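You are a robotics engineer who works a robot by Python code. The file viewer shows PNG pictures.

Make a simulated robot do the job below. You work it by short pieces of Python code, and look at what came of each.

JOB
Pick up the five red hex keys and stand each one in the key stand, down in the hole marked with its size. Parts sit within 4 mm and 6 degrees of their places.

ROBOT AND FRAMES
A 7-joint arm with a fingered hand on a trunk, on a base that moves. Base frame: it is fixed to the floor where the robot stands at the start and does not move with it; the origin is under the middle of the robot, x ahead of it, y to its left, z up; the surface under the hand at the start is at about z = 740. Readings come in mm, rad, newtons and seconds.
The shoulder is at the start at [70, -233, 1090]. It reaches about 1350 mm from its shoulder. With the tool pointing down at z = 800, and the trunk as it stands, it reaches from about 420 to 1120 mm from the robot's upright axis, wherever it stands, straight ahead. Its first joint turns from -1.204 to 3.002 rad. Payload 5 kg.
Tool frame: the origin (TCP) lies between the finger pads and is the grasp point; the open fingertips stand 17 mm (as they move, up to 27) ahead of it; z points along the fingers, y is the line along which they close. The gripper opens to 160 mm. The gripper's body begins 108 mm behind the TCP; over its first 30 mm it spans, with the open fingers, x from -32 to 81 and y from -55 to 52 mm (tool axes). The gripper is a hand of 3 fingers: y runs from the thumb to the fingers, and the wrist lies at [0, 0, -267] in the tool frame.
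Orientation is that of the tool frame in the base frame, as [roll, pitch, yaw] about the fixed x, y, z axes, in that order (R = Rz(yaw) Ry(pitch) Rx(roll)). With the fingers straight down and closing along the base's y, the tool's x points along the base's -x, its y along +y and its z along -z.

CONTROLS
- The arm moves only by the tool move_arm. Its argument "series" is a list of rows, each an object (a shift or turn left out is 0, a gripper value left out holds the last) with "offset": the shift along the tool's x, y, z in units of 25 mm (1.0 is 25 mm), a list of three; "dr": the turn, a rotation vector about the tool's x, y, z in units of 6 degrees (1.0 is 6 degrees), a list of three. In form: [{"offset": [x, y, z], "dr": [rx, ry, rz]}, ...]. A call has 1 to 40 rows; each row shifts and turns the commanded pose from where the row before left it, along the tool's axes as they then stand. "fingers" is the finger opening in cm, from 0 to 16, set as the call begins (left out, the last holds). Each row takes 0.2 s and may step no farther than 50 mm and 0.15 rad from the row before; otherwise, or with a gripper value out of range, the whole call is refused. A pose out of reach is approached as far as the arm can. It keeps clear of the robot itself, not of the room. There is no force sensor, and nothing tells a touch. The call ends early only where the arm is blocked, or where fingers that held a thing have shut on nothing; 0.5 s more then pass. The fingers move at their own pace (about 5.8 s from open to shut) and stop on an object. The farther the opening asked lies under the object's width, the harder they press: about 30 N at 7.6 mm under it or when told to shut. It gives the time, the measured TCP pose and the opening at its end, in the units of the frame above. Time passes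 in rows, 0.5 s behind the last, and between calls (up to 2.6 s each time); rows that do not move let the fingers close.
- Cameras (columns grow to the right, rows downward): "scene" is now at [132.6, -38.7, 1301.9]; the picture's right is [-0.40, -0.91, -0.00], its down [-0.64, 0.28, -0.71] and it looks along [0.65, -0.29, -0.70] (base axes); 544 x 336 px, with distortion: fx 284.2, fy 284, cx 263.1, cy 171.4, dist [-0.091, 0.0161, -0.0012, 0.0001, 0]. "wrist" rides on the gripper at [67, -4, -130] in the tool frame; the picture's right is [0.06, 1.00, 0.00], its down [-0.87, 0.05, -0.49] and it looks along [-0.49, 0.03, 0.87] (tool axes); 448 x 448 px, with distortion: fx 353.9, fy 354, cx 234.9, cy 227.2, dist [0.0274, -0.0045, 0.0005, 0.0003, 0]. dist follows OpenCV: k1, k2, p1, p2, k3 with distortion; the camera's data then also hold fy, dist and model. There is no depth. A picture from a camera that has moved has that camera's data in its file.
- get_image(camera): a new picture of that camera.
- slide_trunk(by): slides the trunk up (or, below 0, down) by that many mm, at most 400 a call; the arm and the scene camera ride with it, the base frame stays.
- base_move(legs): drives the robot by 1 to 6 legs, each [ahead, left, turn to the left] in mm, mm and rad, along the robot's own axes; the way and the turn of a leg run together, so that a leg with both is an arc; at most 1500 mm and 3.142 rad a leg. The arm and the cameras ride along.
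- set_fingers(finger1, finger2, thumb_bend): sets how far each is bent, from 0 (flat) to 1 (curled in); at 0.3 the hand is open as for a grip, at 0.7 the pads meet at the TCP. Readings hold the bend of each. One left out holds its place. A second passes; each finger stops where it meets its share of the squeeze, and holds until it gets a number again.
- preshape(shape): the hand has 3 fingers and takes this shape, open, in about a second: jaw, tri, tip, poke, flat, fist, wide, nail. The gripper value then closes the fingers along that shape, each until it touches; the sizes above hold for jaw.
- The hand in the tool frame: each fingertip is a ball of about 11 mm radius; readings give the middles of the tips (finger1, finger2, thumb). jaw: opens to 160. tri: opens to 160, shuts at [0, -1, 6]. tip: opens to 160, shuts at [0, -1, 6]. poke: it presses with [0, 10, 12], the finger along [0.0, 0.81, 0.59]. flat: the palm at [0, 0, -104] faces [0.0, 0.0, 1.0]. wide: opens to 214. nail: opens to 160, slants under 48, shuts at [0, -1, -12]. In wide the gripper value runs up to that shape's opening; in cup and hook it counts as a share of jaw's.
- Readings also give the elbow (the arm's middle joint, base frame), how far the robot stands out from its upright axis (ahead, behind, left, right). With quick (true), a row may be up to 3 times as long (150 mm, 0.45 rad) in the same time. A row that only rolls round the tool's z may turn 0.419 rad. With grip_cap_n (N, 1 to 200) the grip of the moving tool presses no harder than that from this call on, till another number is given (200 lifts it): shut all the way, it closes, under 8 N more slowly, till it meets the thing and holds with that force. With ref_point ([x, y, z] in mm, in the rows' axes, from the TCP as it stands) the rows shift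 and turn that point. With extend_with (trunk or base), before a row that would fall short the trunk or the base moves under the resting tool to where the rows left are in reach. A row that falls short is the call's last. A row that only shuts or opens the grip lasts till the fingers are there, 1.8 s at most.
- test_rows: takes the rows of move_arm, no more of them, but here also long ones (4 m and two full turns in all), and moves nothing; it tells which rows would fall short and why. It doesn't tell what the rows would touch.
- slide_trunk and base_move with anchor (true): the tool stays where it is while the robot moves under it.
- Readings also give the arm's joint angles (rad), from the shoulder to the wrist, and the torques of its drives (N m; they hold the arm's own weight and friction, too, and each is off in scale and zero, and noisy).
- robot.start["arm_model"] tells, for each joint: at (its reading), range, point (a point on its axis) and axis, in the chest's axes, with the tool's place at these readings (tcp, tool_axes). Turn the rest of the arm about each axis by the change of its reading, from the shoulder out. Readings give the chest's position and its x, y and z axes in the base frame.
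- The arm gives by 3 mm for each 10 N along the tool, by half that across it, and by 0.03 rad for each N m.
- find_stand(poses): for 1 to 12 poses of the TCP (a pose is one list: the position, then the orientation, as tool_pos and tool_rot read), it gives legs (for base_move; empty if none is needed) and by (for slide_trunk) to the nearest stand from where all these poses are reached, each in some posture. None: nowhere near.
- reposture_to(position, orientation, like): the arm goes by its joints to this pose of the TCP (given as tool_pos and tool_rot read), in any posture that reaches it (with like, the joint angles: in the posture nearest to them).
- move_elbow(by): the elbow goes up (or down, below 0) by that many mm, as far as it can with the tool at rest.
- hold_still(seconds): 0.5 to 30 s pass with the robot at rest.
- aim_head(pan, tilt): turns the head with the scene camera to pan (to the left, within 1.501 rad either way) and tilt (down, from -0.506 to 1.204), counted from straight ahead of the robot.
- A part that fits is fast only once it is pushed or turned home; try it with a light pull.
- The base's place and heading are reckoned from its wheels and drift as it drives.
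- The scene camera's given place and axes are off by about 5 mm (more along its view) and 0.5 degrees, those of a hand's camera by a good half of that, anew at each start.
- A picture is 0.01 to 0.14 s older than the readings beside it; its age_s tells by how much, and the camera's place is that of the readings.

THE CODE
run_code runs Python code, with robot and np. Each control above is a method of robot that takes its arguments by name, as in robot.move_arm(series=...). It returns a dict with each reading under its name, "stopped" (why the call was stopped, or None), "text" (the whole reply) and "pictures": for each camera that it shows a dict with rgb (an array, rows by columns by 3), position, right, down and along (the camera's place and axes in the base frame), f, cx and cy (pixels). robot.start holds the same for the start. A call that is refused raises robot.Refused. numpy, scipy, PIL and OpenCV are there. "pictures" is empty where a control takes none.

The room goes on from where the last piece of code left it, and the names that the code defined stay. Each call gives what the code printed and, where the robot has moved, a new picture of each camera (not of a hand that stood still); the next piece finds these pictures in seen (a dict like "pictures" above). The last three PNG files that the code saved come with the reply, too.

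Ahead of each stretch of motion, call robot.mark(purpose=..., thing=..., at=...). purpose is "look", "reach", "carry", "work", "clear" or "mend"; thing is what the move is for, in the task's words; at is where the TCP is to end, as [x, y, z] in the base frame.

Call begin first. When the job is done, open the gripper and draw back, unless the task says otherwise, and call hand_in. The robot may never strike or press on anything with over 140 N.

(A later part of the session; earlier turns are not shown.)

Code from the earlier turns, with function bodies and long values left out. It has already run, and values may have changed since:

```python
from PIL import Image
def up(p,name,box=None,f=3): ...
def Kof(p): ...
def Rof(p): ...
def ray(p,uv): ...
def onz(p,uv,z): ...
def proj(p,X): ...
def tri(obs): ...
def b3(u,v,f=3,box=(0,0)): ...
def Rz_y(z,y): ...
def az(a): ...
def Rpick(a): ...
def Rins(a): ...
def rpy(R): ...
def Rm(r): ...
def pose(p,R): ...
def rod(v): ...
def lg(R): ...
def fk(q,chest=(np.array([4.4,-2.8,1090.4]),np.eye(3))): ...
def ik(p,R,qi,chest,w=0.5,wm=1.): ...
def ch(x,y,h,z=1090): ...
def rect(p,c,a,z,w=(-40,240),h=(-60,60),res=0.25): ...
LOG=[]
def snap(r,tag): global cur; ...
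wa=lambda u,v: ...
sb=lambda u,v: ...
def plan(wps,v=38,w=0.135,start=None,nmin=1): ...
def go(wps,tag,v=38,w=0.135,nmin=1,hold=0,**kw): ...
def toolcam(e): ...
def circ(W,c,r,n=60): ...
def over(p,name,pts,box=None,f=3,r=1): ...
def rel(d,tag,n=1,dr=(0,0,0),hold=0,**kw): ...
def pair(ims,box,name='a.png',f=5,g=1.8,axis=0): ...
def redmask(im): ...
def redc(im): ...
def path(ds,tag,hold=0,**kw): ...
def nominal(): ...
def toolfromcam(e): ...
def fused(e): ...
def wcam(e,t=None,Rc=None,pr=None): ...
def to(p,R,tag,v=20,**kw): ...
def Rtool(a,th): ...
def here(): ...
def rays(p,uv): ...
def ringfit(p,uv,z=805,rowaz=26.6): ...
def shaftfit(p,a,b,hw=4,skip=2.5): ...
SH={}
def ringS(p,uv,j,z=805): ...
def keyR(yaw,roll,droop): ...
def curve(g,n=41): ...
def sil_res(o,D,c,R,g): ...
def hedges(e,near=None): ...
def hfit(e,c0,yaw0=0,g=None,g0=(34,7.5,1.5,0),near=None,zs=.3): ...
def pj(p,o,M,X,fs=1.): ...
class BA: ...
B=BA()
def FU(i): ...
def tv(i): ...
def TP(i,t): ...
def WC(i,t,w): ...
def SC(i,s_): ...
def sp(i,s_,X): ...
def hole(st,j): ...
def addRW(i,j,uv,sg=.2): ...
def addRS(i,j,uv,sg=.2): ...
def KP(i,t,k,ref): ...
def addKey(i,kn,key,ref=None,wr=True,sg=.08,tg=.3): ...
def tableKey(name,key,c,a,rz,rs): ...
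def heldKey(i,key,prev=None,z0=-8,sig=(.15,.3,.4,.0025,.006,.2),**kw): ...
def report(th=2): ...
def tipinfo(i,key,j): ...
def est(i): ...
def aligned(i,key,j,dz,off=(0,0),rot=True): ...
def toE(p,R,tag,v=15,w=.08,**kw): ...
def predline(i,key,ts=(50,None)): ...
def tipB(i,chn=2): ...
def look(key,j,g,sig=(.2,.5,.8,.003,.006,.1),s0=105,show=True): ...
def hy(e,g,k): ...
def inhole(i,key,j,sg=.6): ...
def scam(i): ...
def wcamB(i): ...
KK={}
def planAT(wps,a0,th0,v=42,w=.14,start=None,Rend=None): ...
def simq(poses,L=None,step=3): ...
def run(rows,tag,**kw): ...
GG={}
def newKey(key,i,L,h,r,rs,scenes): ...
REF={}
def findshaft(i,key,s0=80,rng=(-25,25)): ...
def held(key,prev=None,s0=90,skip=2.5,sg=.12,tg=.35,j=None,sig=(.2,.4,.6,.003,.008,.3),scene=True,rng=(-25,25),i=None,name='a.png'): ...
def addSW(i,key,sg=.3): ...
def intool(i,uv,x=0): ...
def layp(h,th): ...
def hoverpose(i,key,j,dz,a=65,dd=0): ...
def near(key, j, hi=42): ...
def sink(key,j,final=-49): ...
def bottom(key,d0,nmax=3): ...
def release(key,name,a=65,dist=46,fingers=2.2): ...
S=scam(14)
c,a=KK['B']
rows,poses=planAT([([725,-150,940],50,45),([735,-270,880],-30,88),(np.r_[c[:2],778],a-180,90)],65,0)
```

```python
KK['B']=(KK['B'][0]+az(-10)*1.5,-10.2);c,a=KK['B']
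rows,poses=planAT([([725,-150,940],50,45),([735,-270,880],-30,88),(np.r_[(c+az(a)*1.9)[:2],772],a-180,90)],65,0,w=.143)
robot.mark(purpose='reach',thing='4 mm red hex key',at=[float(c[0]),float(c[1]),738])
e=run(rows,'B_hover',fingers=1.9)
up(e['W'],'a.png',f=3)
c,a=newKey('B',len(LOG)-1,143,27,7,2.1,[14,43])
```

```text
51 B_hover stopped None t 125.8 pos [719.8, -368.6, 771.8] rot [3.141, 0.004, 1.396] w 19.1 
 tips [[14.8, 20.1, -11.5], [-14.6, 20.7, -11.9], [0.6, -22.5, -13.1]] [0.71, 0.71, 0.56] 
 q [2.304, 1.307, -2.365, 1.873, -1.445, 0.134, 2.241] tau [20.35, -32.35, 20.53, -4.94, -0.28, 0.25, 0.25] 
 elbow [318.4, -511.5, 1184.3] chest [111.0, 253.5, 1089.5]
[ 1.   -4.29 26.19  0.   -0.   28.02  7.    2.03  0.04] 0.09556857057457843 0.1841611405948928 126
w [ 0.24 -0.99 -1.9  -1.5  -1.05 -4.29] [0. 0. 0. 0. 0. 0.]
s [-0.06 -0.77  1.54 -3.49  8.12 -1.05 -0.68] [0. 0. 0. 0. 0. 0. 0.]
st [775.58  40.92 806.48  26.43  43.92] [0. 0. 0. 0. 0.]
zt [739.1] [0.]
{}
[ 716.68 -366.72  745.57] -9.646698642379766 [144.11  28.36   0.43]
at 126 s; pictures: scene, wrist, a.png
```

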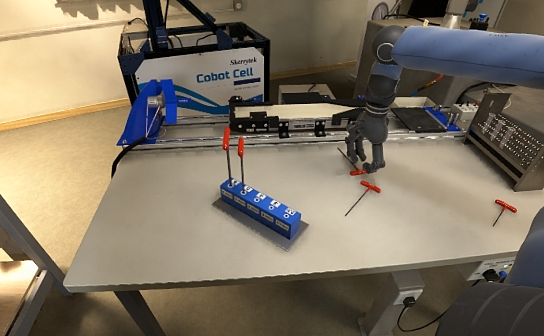

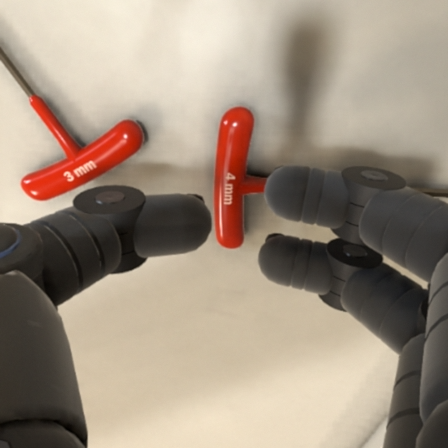

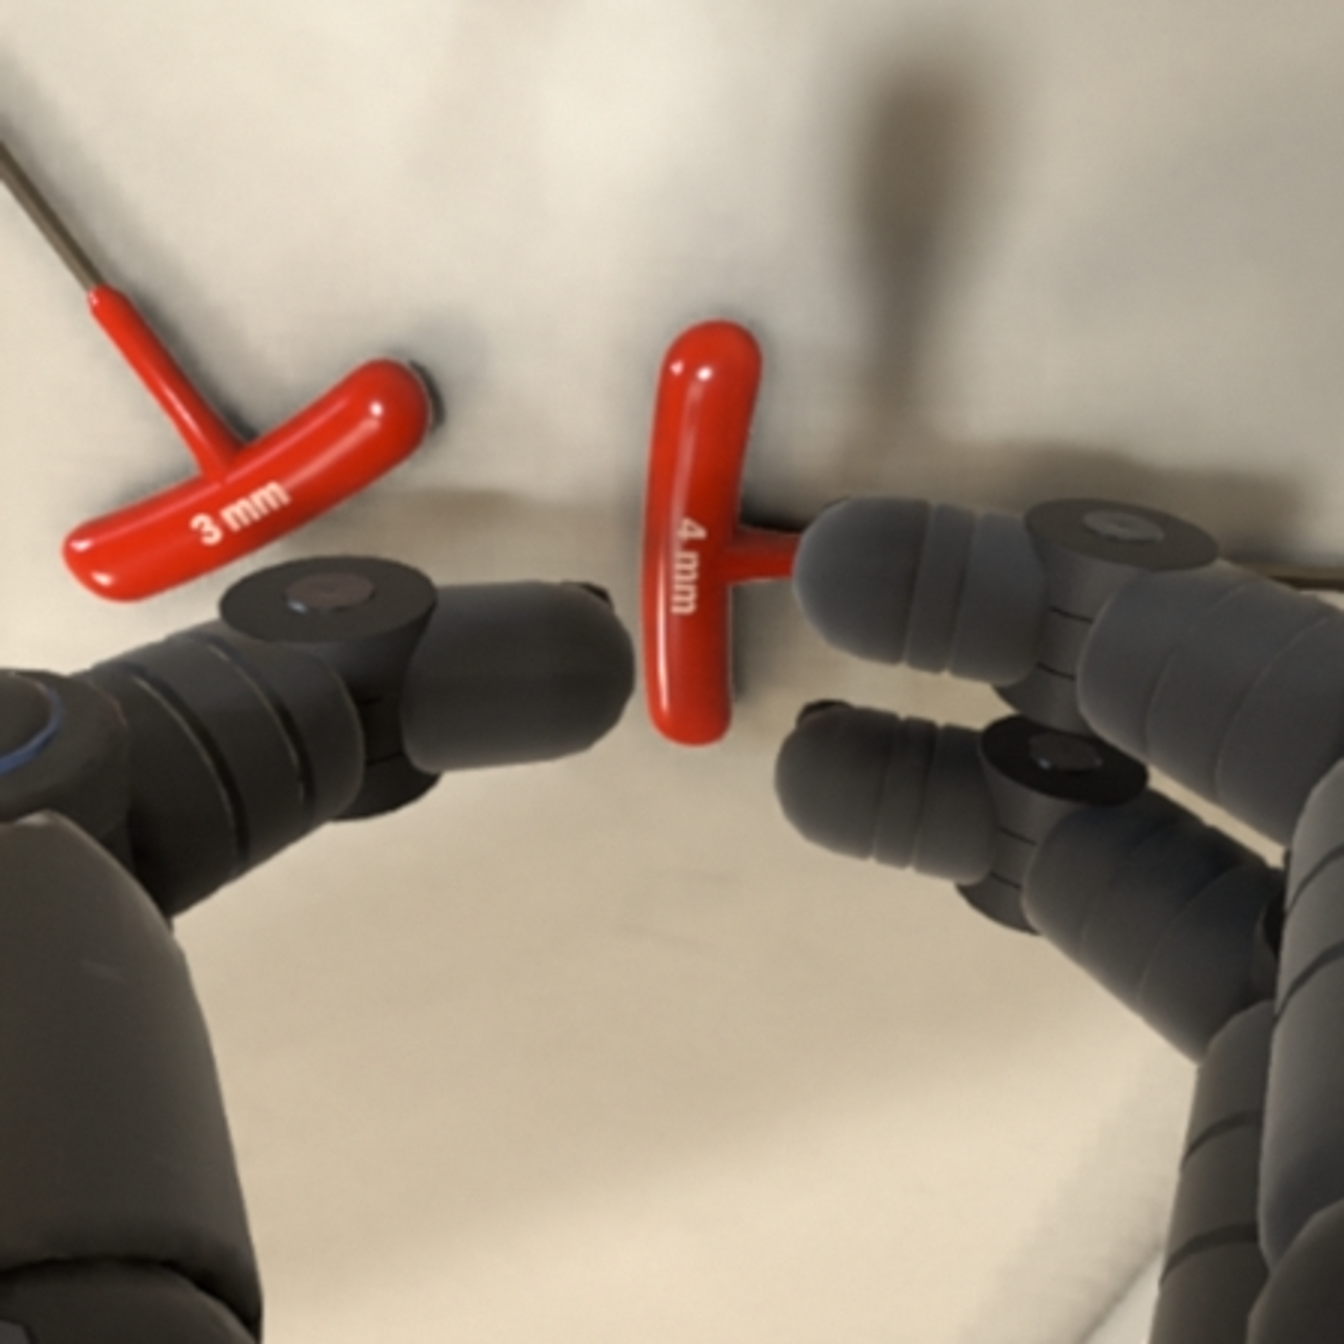

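```python
W=wcamB(51);pt=np.r_[(c+az(a)*1.9)[:2],737.6];Rt=Rpick(a)
P=np.array([Rt.T@(onz(W,b3(*u),745.5)-pt) for u in[(385,405),(245,498),(112,557)]]);print(P)
T=wcam(e,pr=(np.zeros(3),np.eye(3)))
for x in(12,13):
    o,d=ray(T,b3(328,598));k0=o+d*(x-o[0])/d[0];o,d=ray(T,b3(437,598));k1=o+d*(x-o[0])/d[0];print(k0,np.linalg.norm(k1-k0))
Q=np.vstack([np.linspace(P[0],P[1],20),np.linspace(P[1],P[2],20)]);print(np.linalg.norm(Q-[0,-48,-20],axis=1).min())
```

```text
[[ 20.45 -47.98  -7.9 ]
 [  4.52 -70.82  -7.9 ]
 [ -6.77 -93.26  -7.9 ]]
[ 12.   -44.84 -20.6 ] 11.969466179988677
[ 13.   -44.1  -22.65] 11.745547013160117
20.671033631869154
at 126 s; pictures: none, as the robot has not moved
```

```python
pt[2]=738.4
e=toE(pt,Rt,'B_down',v=12);x=hfit(e,np.array([0,-2,-7.2]),g=GG['B'],zs=1)[0];print(x)
up(e['W'],'a.png',f=3)
```

```text
52 B_down stopped None t 127.2 pos [718.4, -366.2, 738.7] rot [-3.14, 0.004, 1.398] w 19.1 
 tips [[14.8, 20.1, -11.5], [-14.6, 20.7, -11.9], [-0.4, -21.4, -13.1]] [0.71, 0.71, 0.56] 
 q [2.244, 1.309, -2.365, 1.873, -1.393, 0.105, 2.244] tau [19.22, -28.92, 19.11, -4.43, -0.33, -0.03, 0.21] 
 elbow [324.8, -510.5, 1174.6] chest [110.9, 253.8, 1089.6]
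 fused [ 718.93 -366.22  738.77] err [0.37 0.82 0.37] [-3.44  1.71 -3.85]
[-0.24 -3.25 -7.13  0.    0.   28.02  7.    2.03  0.04]
at 127 s; pictures: scene, wrist, a.png
```

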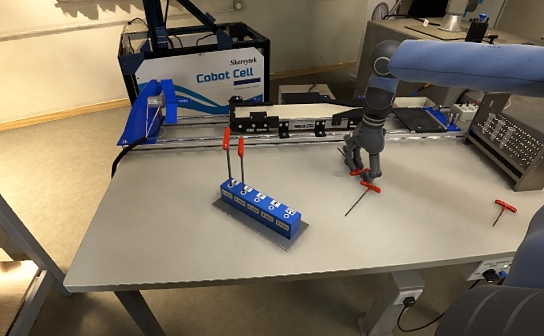

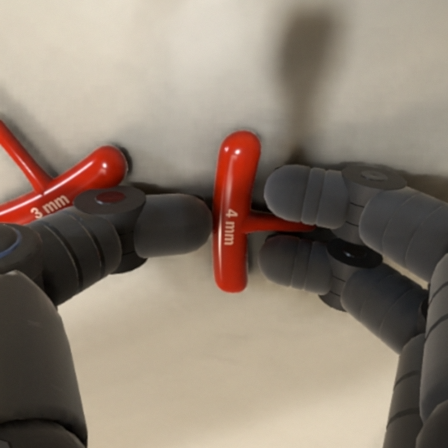

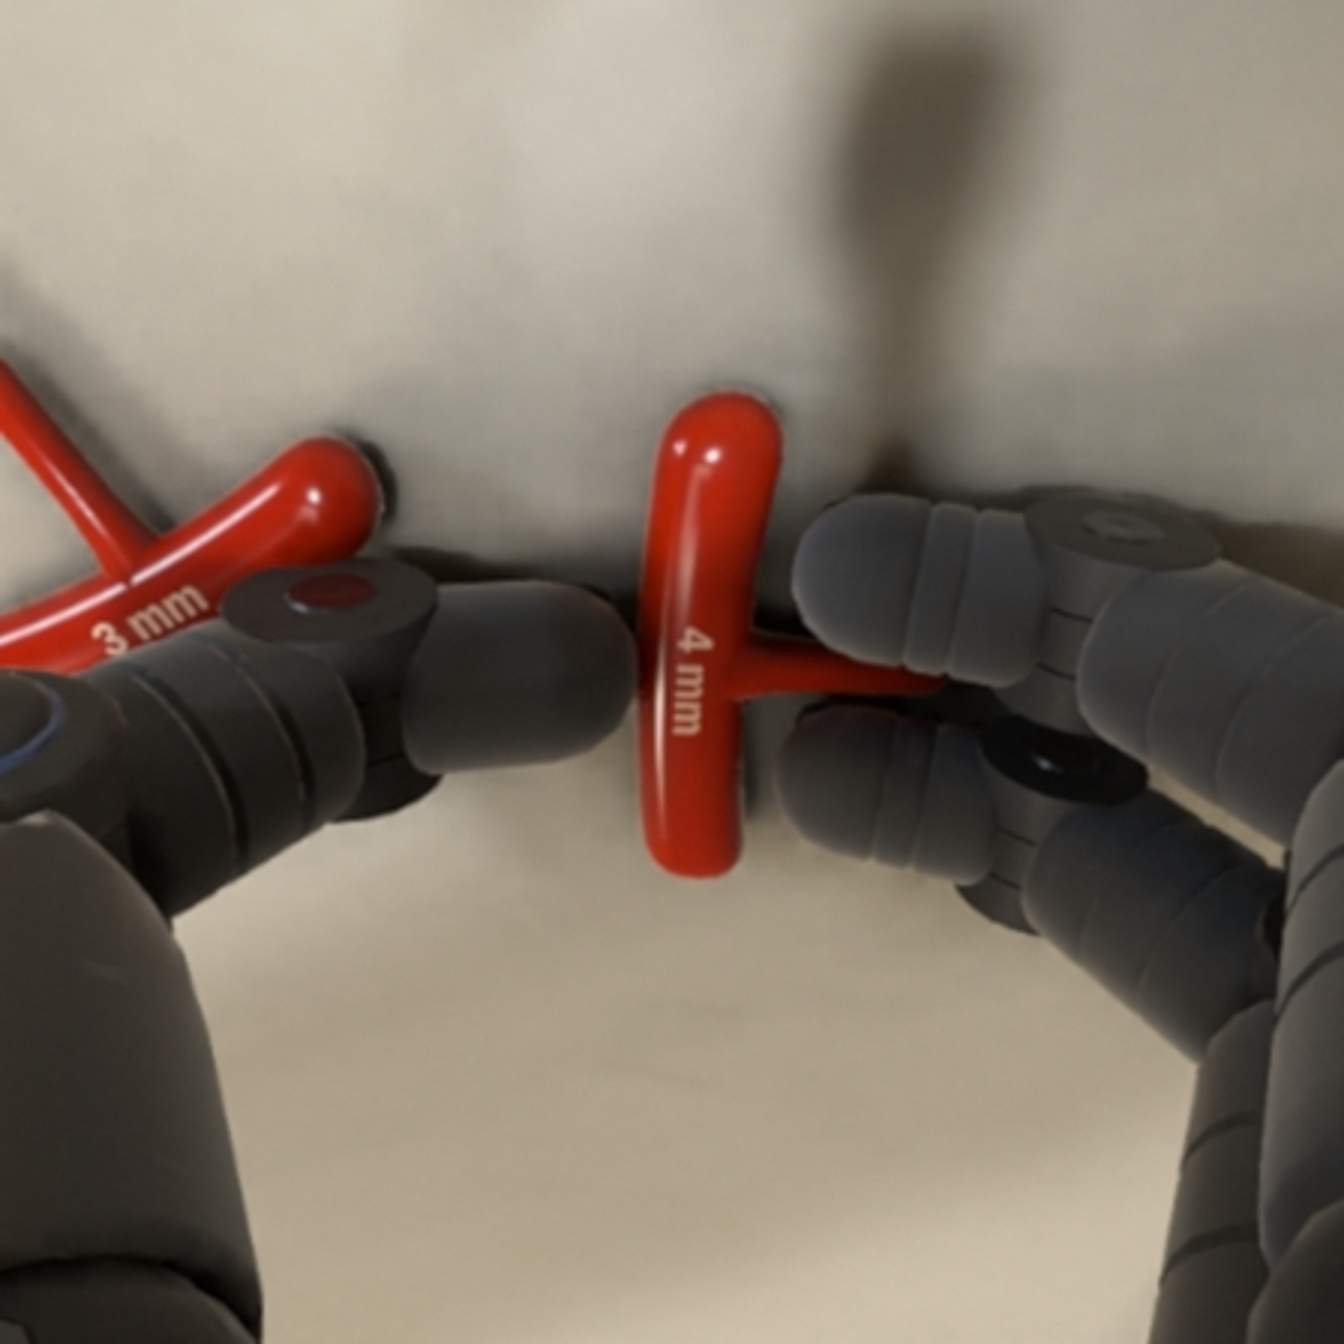

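```python
addKey(52,'Bt','B',REF['B'])
e=rel(e['R'][:,1]*-.5+[0,0,-2.2],'B_ctr')
e=rel([0,0,0],'B_grip',fingers=0,grip_cap_n=10);iG=len(LOG)-1
held('B',None,j=2,s0=110,rng=(-3,5))
robot.mark(purpose='carry',thing='4 mm red hex key, to the hole marked 4',at=[700,9,897])
if 8<e['r']['grip_width']<16:
    e=path([[0,0,5],[0,0,8],[0,0,8],[0,0,8]],'B_lift');held('B',iG,j=2,s0=110,rng=(-8,12))
pair([LOG[-2]['W'],e['W']],(120,100,448,320),'b.png',f=3,g=1.2)
```

```text
53 B_ctr stopped None t 127.6 pos [718.2, -366.1, 738.4] rot [3.141, 0.004, 1.398] w 20.1 
 tips [[14.8, 20.1, -11.5], [-14.6, 20.7, -11.9], [0.4, -21.0, -14.3]] [0.71, 0.71, 0.56] 
 q [2.244, 1.311, -2.365, 1.874, -1.393, 0.103, 2.244] tau [17.12, -27.55, 17.6, -3.57, -0.39, 0.4, 0.26] 
 elbow [321.0, -509.5, 1174.2] chest [110.8, 253.8, 1089.6]
 cam [ 726.  -299.8  868.4] [  66.13   -3.64 -130.27]
54 B_grip stopped None t 128.7 pos [718.9, -366.1, 737.5] rot [3.139, 0.002, 1.398] w 12.8 
 tips [[15.1, 15.2, -12.6], [-14.3, 15.0, -13.5], [0.2, -18.2, -14.8]] [0.73, 0.73, 0.58] 
 q [2.243, 1.312, -2.365, 1.874, -1.391, 0.101, 2.244] tau [18.52, -27.3, 17.57, -3.52, -0.85, 0.38, 0.21] 
 elbow [322.3, -511.3, 1171.6] chest [110.9, 253.8, 1089.5]
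 cam [ 726.  -299.8  868.1] [  66.27   -4.07 -130.74]
handle [-0.33 -3.04 -8.44] 1.04 0.23 94
shaft 36 (array([342.31, 151.74]), array([337.71, 147.61]), np.float64(0.1466411702191691))
54 tip-hole [ 161.31 -395.09  -65.63] +- [1.88 1.26 1.39] lean [ 56.26 -10.61] key [-0.74 -2.56 -8.18] [ 0.76 -0.    2.31]
55 B_lift stopped None t 129.9 pos [717.8, -368.3, 764.6] rot [-3.134, -0.002, 1.395] w 11.0 
 tips [[15.3, 15.2, -12.2], [-14.3, 14.3, -11.3], [0.7, -17.0, -13.9]] [0.73, 0.73, 0.58] 
 q [2.271, 1.312, -2.335, 1.869, -1.449, 0.133, 2.238] tau [21.15, -31.13, 20.54, -4.9, -0.44, 0.21, 0.19] 
 elbow [317.8, -509.7, 1176.4] chest [111.5, 253.4, 1089.0]
 cam [ 727.2 -302.4  896.4] [  66.79   -3.27 -131.65]
handle [-0.24 -3.02 -7.52] 1.1 0.27 91
shaft 45 (array([344.68, 146.89]), array([339.27, 142.99]), np.float64(0.3323403584166834))
55 tip-hole [ 160.26 -397.15  -46.08] +- [1.85 1.11 1.2 ] lean [ 56.04 -10.67] key [-0.51 -2.54 -7.99] [0.78 0.1  4.88]
at 130 s; pictures: scene, wrist, a.png, b.png
```

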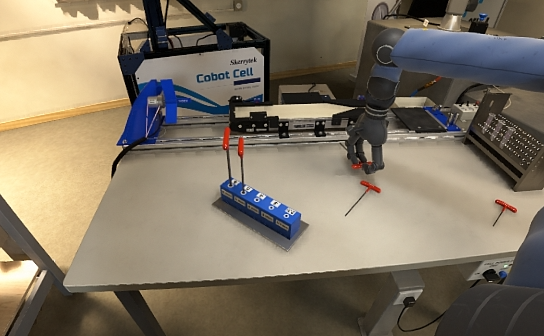

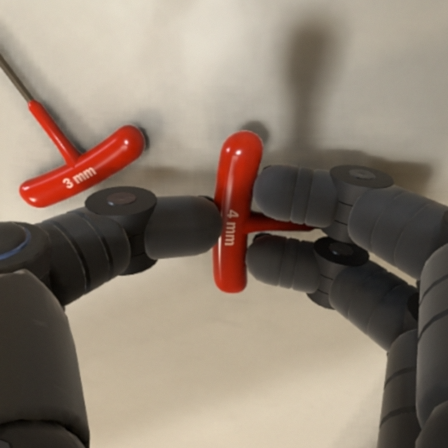

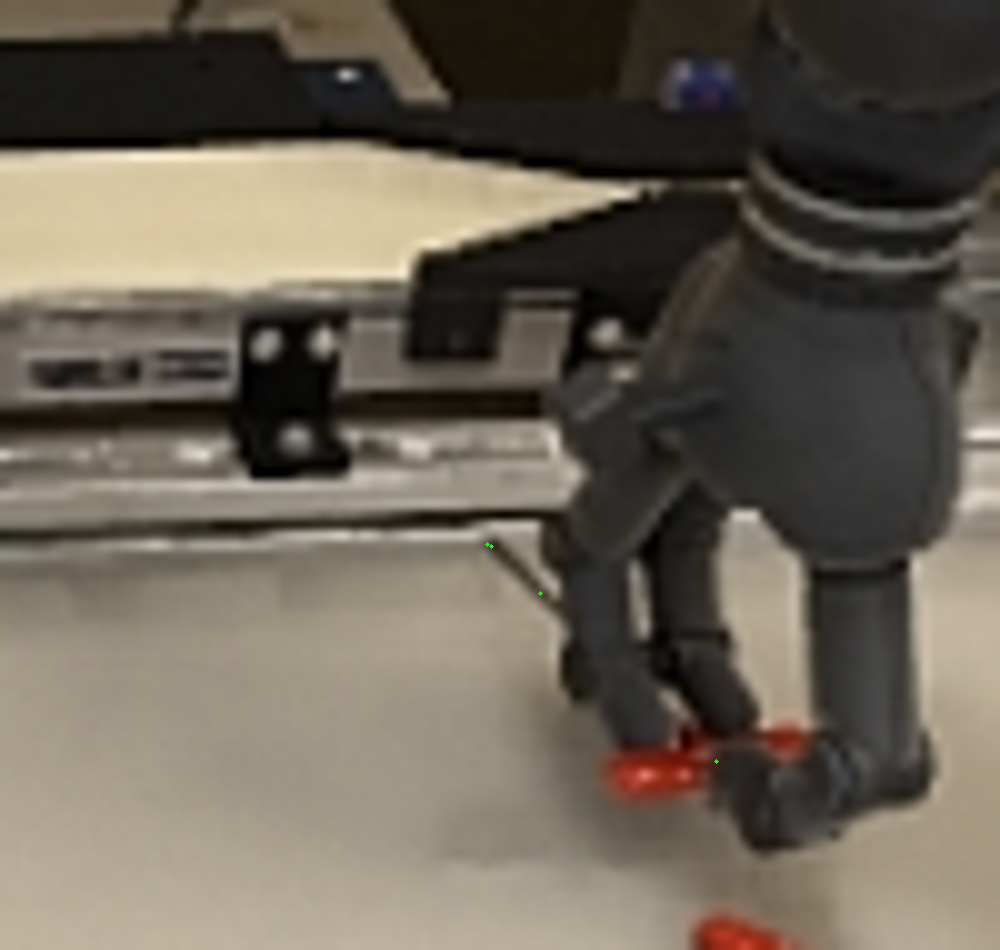

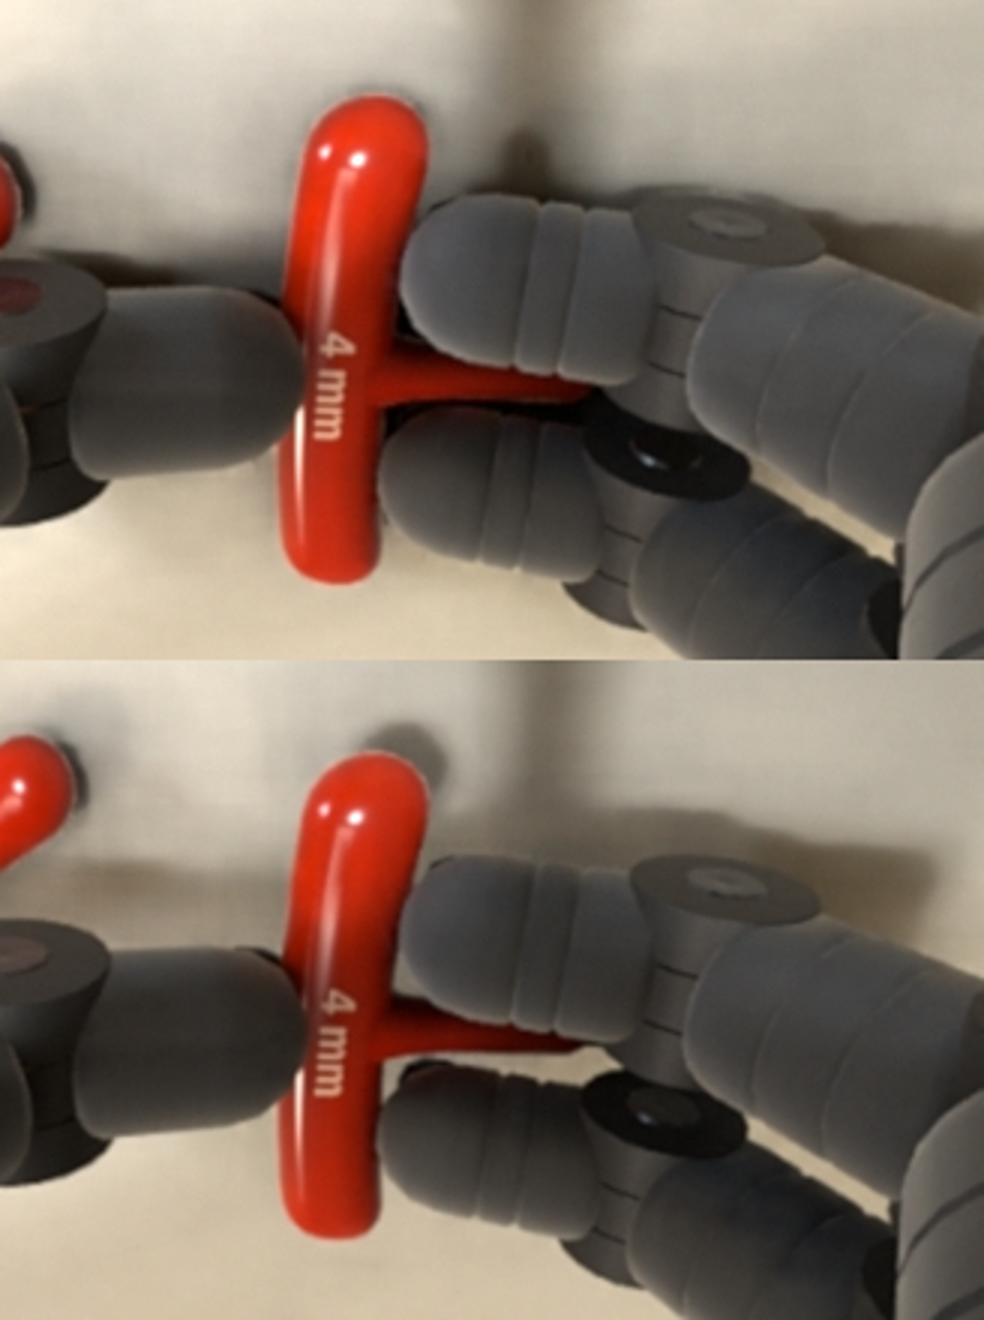

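```python
B.F.pop(('sh',54));B.F.pop(('sh',55));iL=55
wps=[([714,-360,795],-120,90),([700,-325,845],-50,70)]
rows,poses=planAT(wps,a-180,90,v=26,w=.135,start=est(iL))
e=run(rows,'B_mid',grip_cap_n=12);held('B',iL,j=2,s0=95,rng=(-20,45))
pair([LOG[-2]['W'],e['W']],(120,100,448,320),'b.png',f=3,g=1.2)
```

```text
56 B_mid stopped None t 134.7 pos [699.2, -323.5, 845.2] rot [-2.789, 0.006, -2.442] w 9.6 
 tips [[15.3, 15.2, -12.2], [-14.3, 14.3, -11.3], [0.7, -17.0, -13.9]] [0.73, 0.73, 0.58] 
 q [2.597, 1.258, -2.546, 2.21, -1.47, -0.127, 0.115] tau [17.73, -37.47, 18.88, -6.43, -0.61, -0.34, 0.2] 
 elbow [298.8, -501.5, 1239.4] chest [110.4, 253.4, 1090.4]
handle [ 0.2  -3.03 -8.64] 1.38 0.24 76
shaft 94 (array([353.96, 169.9 ]), array([350.11, 182.93]), np.float64(0.020059579338562075))
56 tip-hole [ -88.87 -213.     42.93] +- [1.33 1.54 1.72] lean [-36.3   44.31] key [-0.41 -2.42 -7.27] [  0.89   0.01 -19.08]
at 135 s; pictures: scene, wrist, a.png, b.png
```

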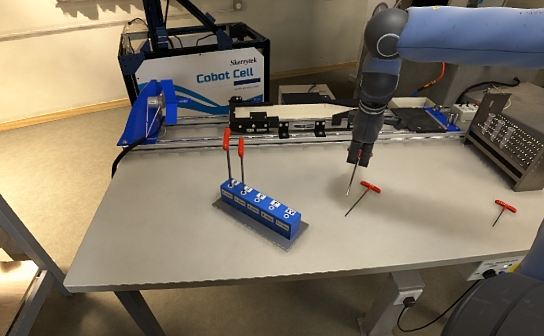

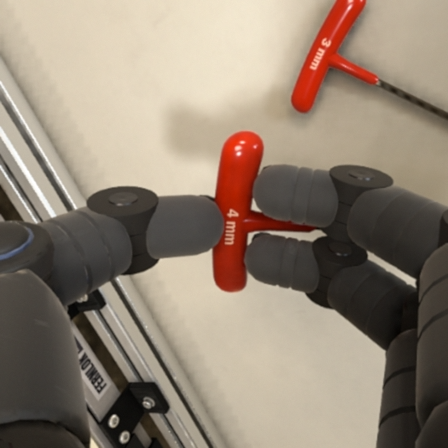

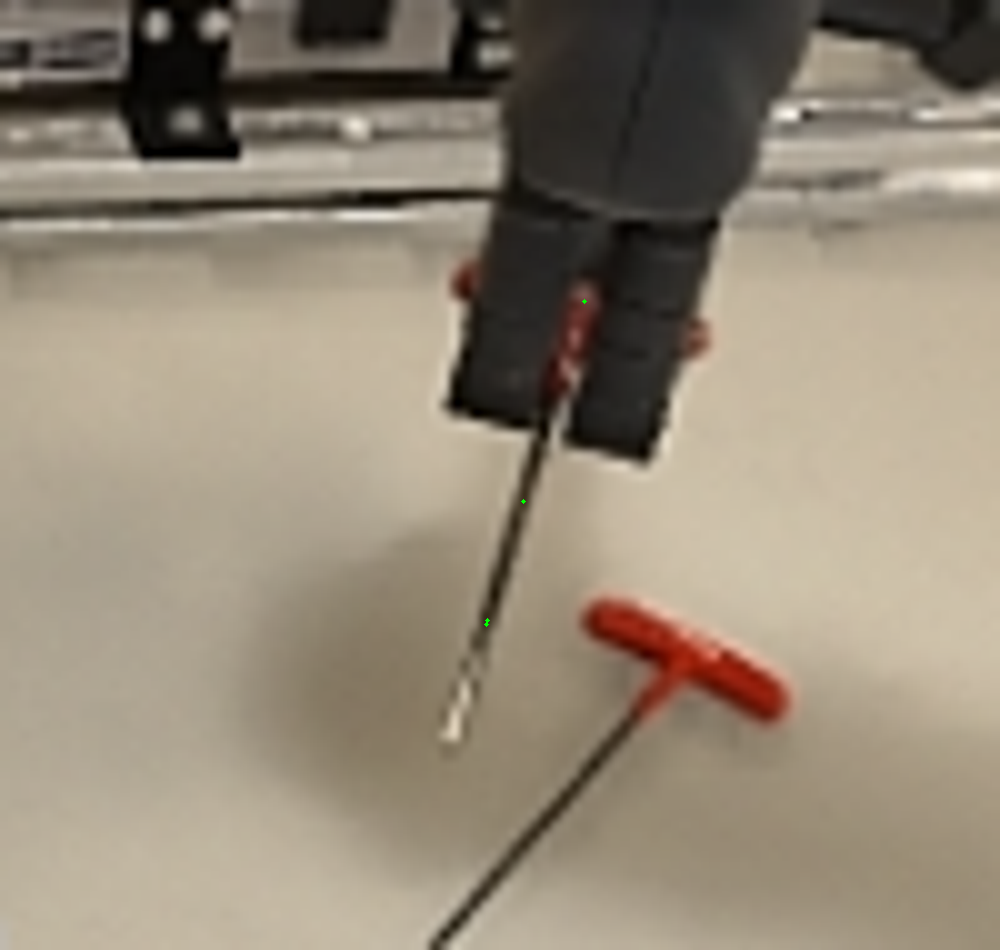

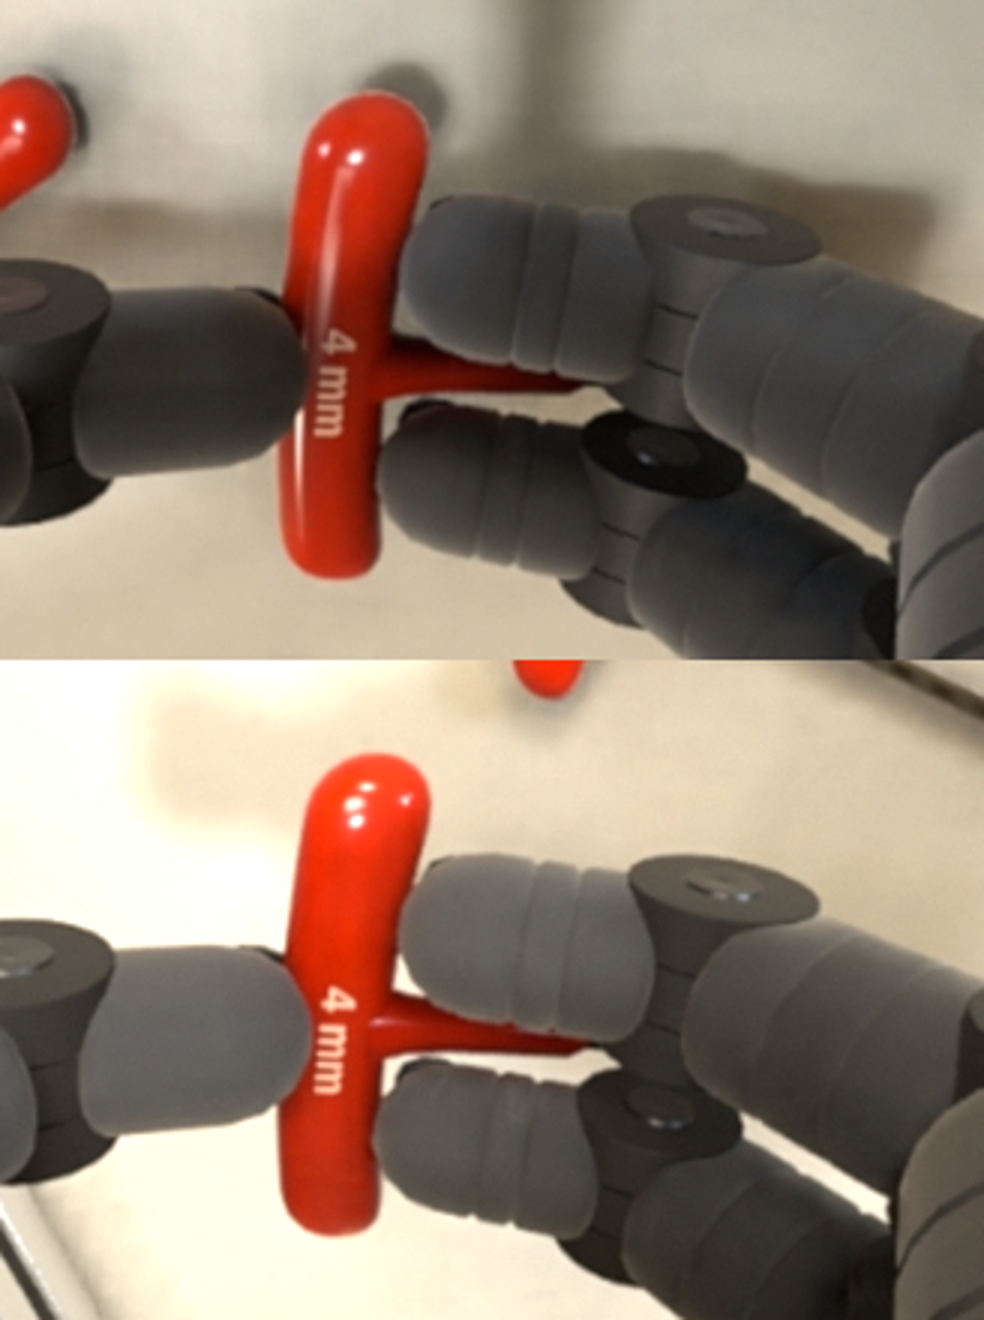

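```python
a_,b_,_=shaftfit(e['S'],(355.2,166),(350.1,183),hw=3.2,skip=0);t=(b_-a_)/np.linalg.norm(b_-a_);SH[56]=(a_,a_+t*((np.array([346.6,194.8])-a_)@t),0);B.v['k',56][5]=.08
addKey(56,('k',56),'B',wr=False,sg=.2,tg=.8);B.solve(3);tipinfo(56,'B',2)
hp=hoverpose(56,'B',2,45,dd=-4)
rows,poses=planAT([([665,-270,930],5,35),([660,-140,988],54,6),hp],-50,70,v=32,w=.125,start=est(56));print(len(rows))
e=run(rows,'B_up',grip_cap_n=8.5);held('B',56,j=2,s0=85,rng=(-22,25))
pair([LOG[-2]['W'],e['W']],(120,100,448,320),'b.png',f=3,g=1.3)
```

```text
56 tip-hole [ -81.83 -219.94   -6.65] +- [2.2  2.54 4.81] lean [-33.6   41.46] key [-0.69 -2.49 -7.36] [ 0.97 -0.09  1.12]
24
Traceback (most recent call last):
  File "code67", line 6, in <module>
    e=run(rows,'B_up',grip_cap_n=8.5);held('B',56,j=2,s0=85,rng=(-22,25))
  File "code41", line 4, in run
    t=robot.test_rows(series=rows)['text'];assert t.startswith('every row'),t
                                                  ~~~~~~~~~~~~^^^^^^^^^^^^^
AssertionError: would fall short: row 1, 2, 3, 4, 6, 8 (row 1: joint 3, 5 at its end (1 is at the shoulder); short by 5.0 mm and 0.035 rad; another posture of the arm reaches the last pose; with extend_with the robot looks for a place from which the rows are in reach)
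fingertips at the last pose, as now bent (base frame): [[711.0, -10.0, 978.0], [683.0, 3.0, 978.0], [696.0, -7.0, 1010.0]]
at 135 s; pictures: scene, wrist
```

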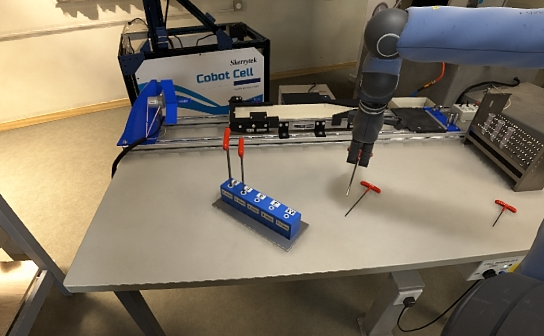

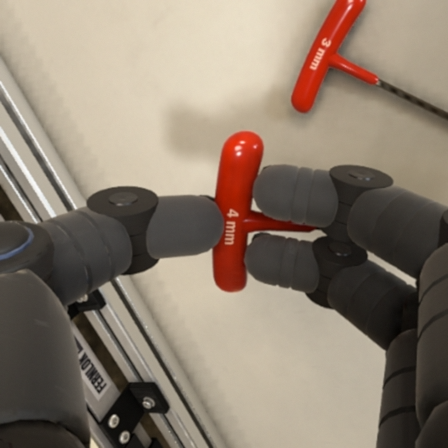

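```python
cands=[[([725,-280,868],-15,48),([700,-190,935],35,15),hp],[([740,-270,868],-15,48),([715,-180,935],35,15),hp],[([740,-290,855],-20,58),([735,-200,920],25,22),hp]]
for wp in cands:
    rows,poses=planAT(wp,-50,70,v=32,w=.125,start=est(56));print(len(rows),robot.test_rows(series=rows)['text'][:170])
rows,poses=planAT(cands[0],-50,70,v=32,w=.125,start=est(56));simq(poses,144,2)
```

```text
23 every row is in reach
fingertips at the last pose, as now bent (base frame): [[711.0, -10.0, 978.0], [683.0, 3.0, 978.0], [695.0, -6.0, 1009.0]]
23 every row is in reach
fingertips at the last pose, as now bent (base frame): [[711.0, -10.0, 978.0], [684.0, 3.0, 978.0], [696.0, -7.0, 1010.0]]
23 every row is in reach
fingertips at the last pose, as now bent (base frame): [[711.0, -10.0, 977.0], [683.0, 3.0, 977.0], [695.0, -6.0, 1009.0]]
0 [ 699. -323.  845.] [ 2.58  1.26 -2.54  2.2  -1.47 -0.13  0.1 ] 0.0 wr [ 626. -237. 1187.] el [ 300. -506. 1235.] [ 612. -220.  795.]
2 [ 706. -317.  847.] [ 2.55  1.29 -2.49  2.23 -1.47 -0.21  0.03] 0.0 wr [ 613. -229. 1183.] el [ 296. -510. 1222.] [ 611. -226.  789.]
4 [ 718. -303.  855.] [ 2.51  1.36 -2.41  2.31 -1.44 -0.36 -0.16] 0.0 wr [ 581. -225. 1174.] el [ 275. -522. 1186.] [ 613. -238.  780.]
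6 [ 724. -287.  864.] [ 2.45  1.5  -2.3   2.38 -1.37 -0.48 -0.43] 0.0 wr [ 539. -241. 1161.] el [ 234. -535. 1126.] [ 619. -249.  773.]
8 [ 724. -270.  875.] [ 2.38  1.67 -2.18  2.43 -1.21 -0.52 -0.8 ] 0.0 wr [ 490. -272. 1137.] el [ 168. -538. 1055.] [ 626. -256.  770.]
10 [ 718. -253.  889.] [ 2.32  1.85 -2.11  2.44 -0.98 -0.44 -1.2 ] 0.0 wr [ 443. -310. 1105.] el [  93. -524.  990.] [ 634. -259.  771.]
12 [ 709. -235.  905.] [ 2.29  1.98 -2.09  2.42 -0.78 -0.24 -1.51] 0.0 wr [ 411. -343. 1072.] el [  36. -503.  947.] [ 645. -253.  777.]
14 [ 702. -211.  923.] [ 2.26  2.04 -2.1   2.38 -0.63  0.   -1.71] 0.0 wr [ 401. -368. 1045.] el [   9. -490.  931.] [ 659. -233.  787.]
16 [ 700. -174.  942.] [ 2.24  2.02 -2.15  2.33 -0.48  0.23 -1.81] 0.0 wr [ 417. -380. 1023.] el [  16. -495.  940.] [ 677. -193.  802.]
18 [ 700. -115.  962.] [ 2.22  1.92 -2.25  2.31 -0.29  0.39 -1.82] 0.0 wr [ 450. -365. 1005.] el [  53. -513.  969.] [ 692. -126.  819.]
20 [701. -54. 979.] [ 2.17  1.79 -2.32  2.31 -0.08  0.45 -1.8 ] 0.0 wr [ 484. -334.  992.] el [ 107. -530. 1015.] [700. -56. 835.]
22 [703.  -3. 991.] [ 2.07  1.65 -2.32  2.32  0.1   0.46 -1.77] 0.0 wr [ 512. -301.  985.] el [ 166. -538. 1058.] [705.   2. 847.]
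23 [703.   7. 994.] [ 2.02  1.63 -2.29  2.32  0.14  0.46 -1.77] 0.0 wr [ 518. -294.  984.] el [ 179. -539. 1066.] [706.  14. 850.]
at 135 s; pictures: scene, wrist
```

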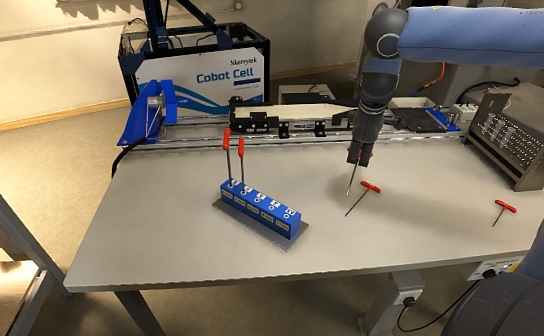

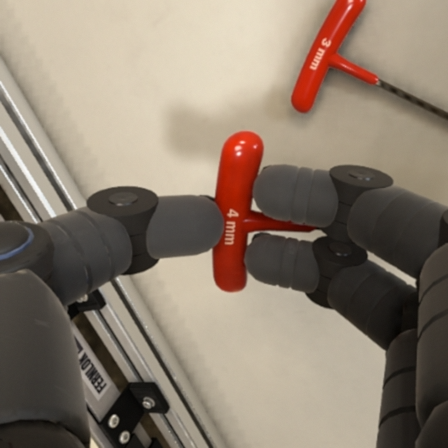

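```python
hp=hoverpose(56,'B',2,45,dd=0)
rows,poses=planAT([([730,-278,870],-15,48),([705,-190,942],35,15),hp],-50,70,v=32,w=.125,start=est(56))
e=run(rows,'B_up',grip_cap_n=8.5);held('B',56,j=2,s0=85,rng=(-22,25))
pair([LOG[-2]['W'],e['W']],(120,100,448,320),'b.png',f=3,g=1.3)
```

```text
57 B_up stopped None t 139.8 pos [701.1, 6.4, 994.2] rot [-1.586, 0.004, -0.438] w 8.7 
 tips [[14.9, 15.0, -11.6], [-14.3, 14.3, -11.3], [-0.4, -17.0, -12.5]] [0.72, 0.73, 0.59] 
 q [2.063, 1.648, -2.25, 2.344, 0.014, 0.431, -1.754] tau [9.91, -21.07, 19.08, 0.13, 3.33, 0.57, 0.17] 
 elbow [170.9, -534.1, 1063.4] chest [111.2, 253.3, 1090.7]
handle [ 0.07 -3.25 -7.51] 1.57 0.27 90
shaft 100 (array([257.58, 166.85]), array([258.79, 186.97]), np.float64(0.02676616728686359))
57 tip-hole [-3.95 -4.89 45.62] +- [0.7  0.41 1.49] lean [-2.01 -1.4 ] key [-0.5  -2.68 -7.1 ] [ 1.08 -0.01 -1.27]
at 140 s; pictures: scene, wrist, a.png, b.png
```

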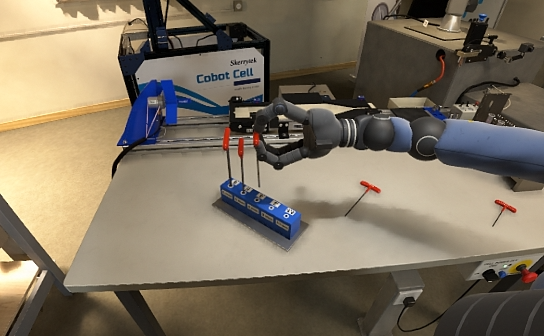

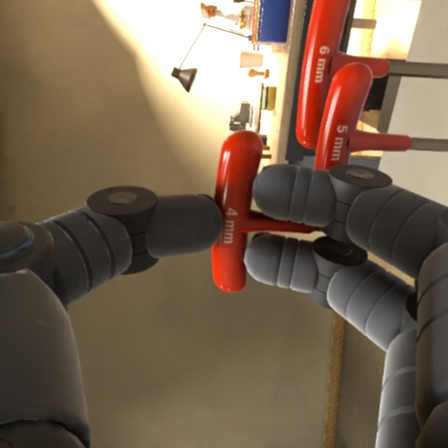

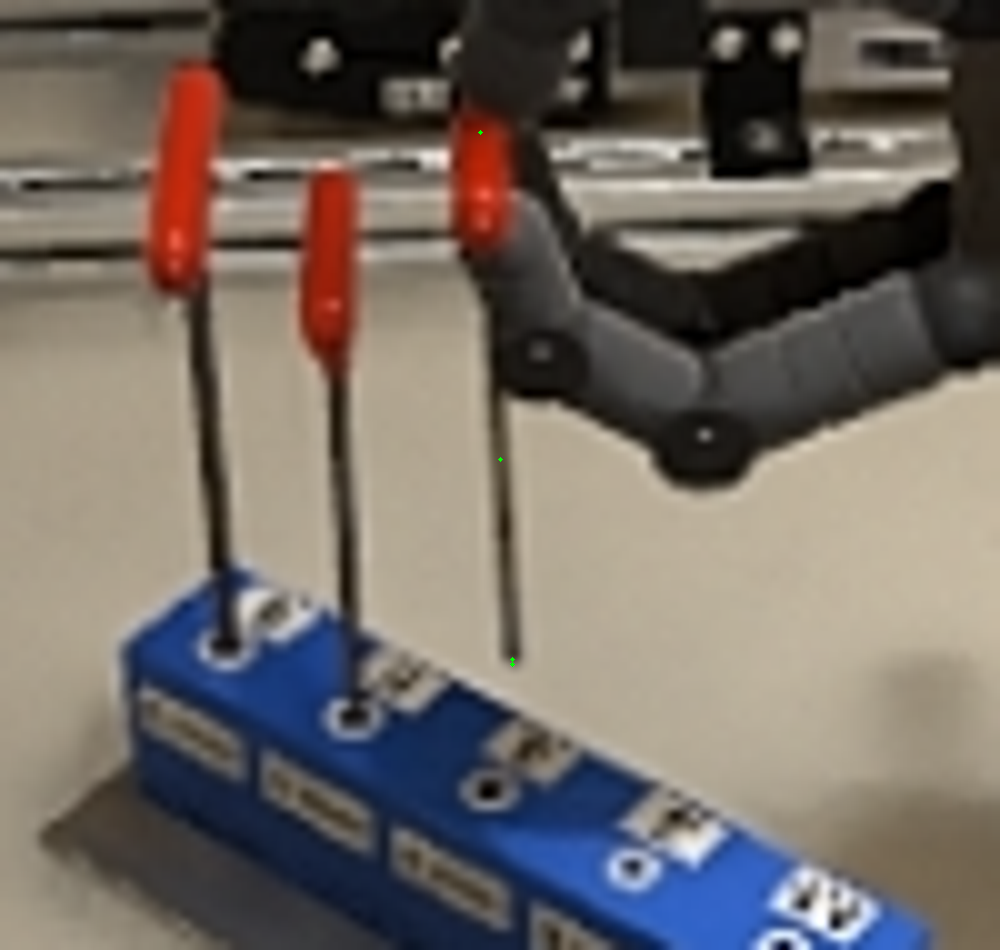

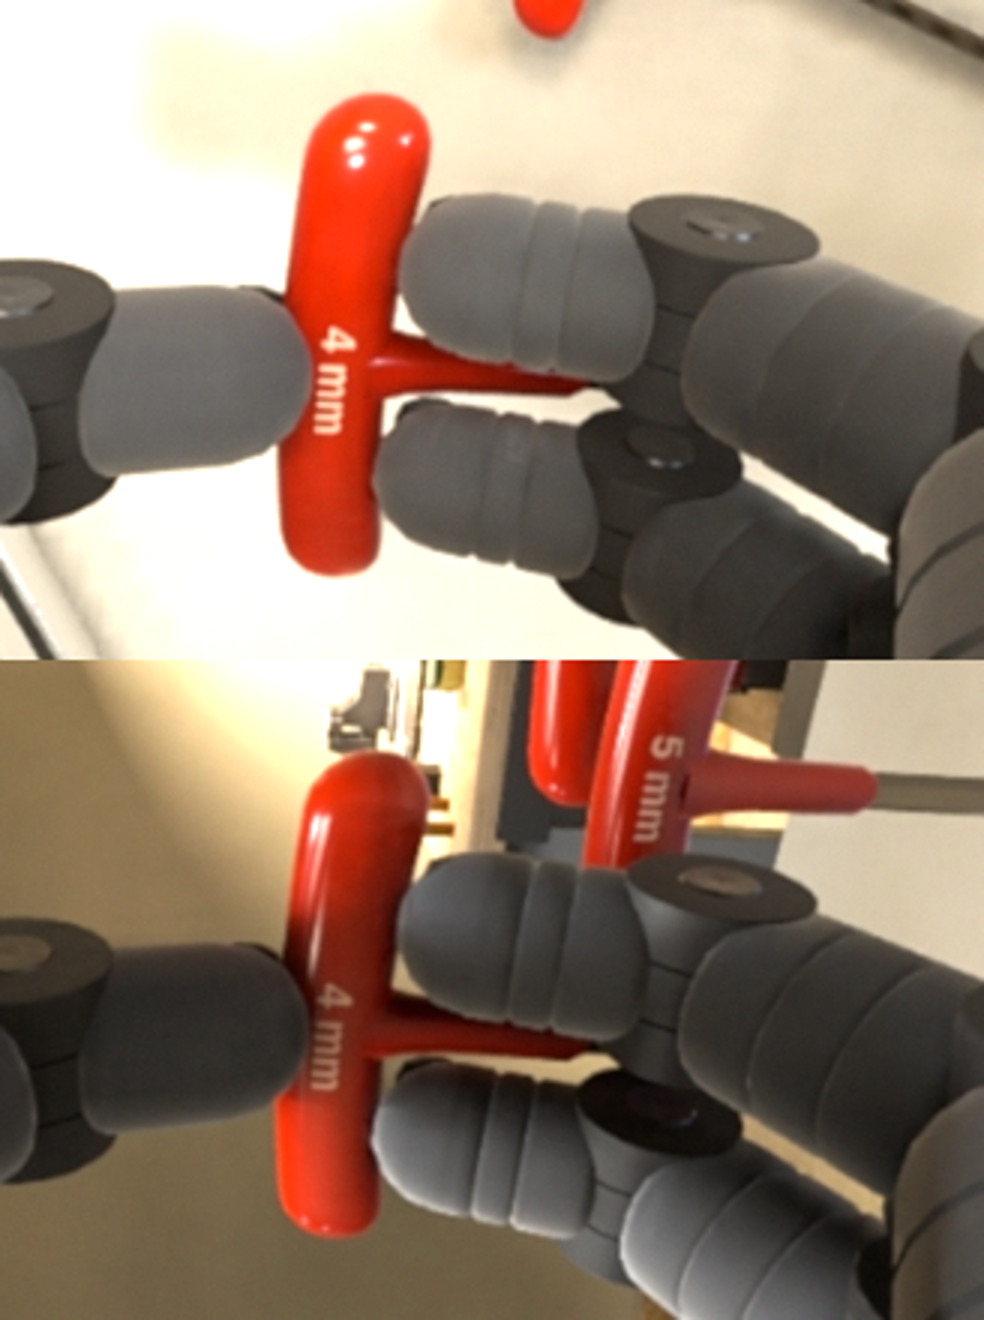

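```python
_hedges=hedges;GATE=[None]
def hedges(e,near=None):
    E=_hedges(e,near)
    if GATE[0] is not None:
        x=GATE[0];T=wcam(e,pr=(np.zeros(3),np.eye(3)));E=E[abs(sil_res(T['position'],rays(T,E),x[:3],keyR(x[3],x[4],0),x[5:]))<1.0]
    return E
GATE[0]=LOG[57]['hx']
e=toE(*aligned(57,'B',2,4),'B_al');r=near('B',2)
```

```text
58 B_al stopped None t 141.1 pos [701.8, 8.1, 952.4] rot [-1.554, -0.018, -0.439] w 8.7 
 tips [[14.9, 15.0, -11.6], [-14.3, 14.3, -11.3], [-0.4, -17.0, -12.5]] [0.72, 0.73, 0.59] 
 q [1.833, 1.609, -2.178, 2.32, 0.15, 0.449, -1.852] tau [10.65, -11.81, 18.97, 2.26, 3.01, 0.51, 0.29] 
 elbow [185.9, -534.8, 1071.4] chest [110.3, 253.4, 1088.8]
 fused [702.12   8.42 951.78] err [ 1.69  0.38 -1.31] [-3.58  2.83 -0.72]
handle [ 1.25 -3.23 -8.37] 1.8
58 tip-hole [ 1.25 -0.82  2.54] +- [0.77 0.56 1.57] lean [-0.12  0.09] key [-0.06 -2.71 -7.91] [ 1.17  0.08 -0.99]
at 141 s; pictures: scene, wrist, a.png, b.png
```

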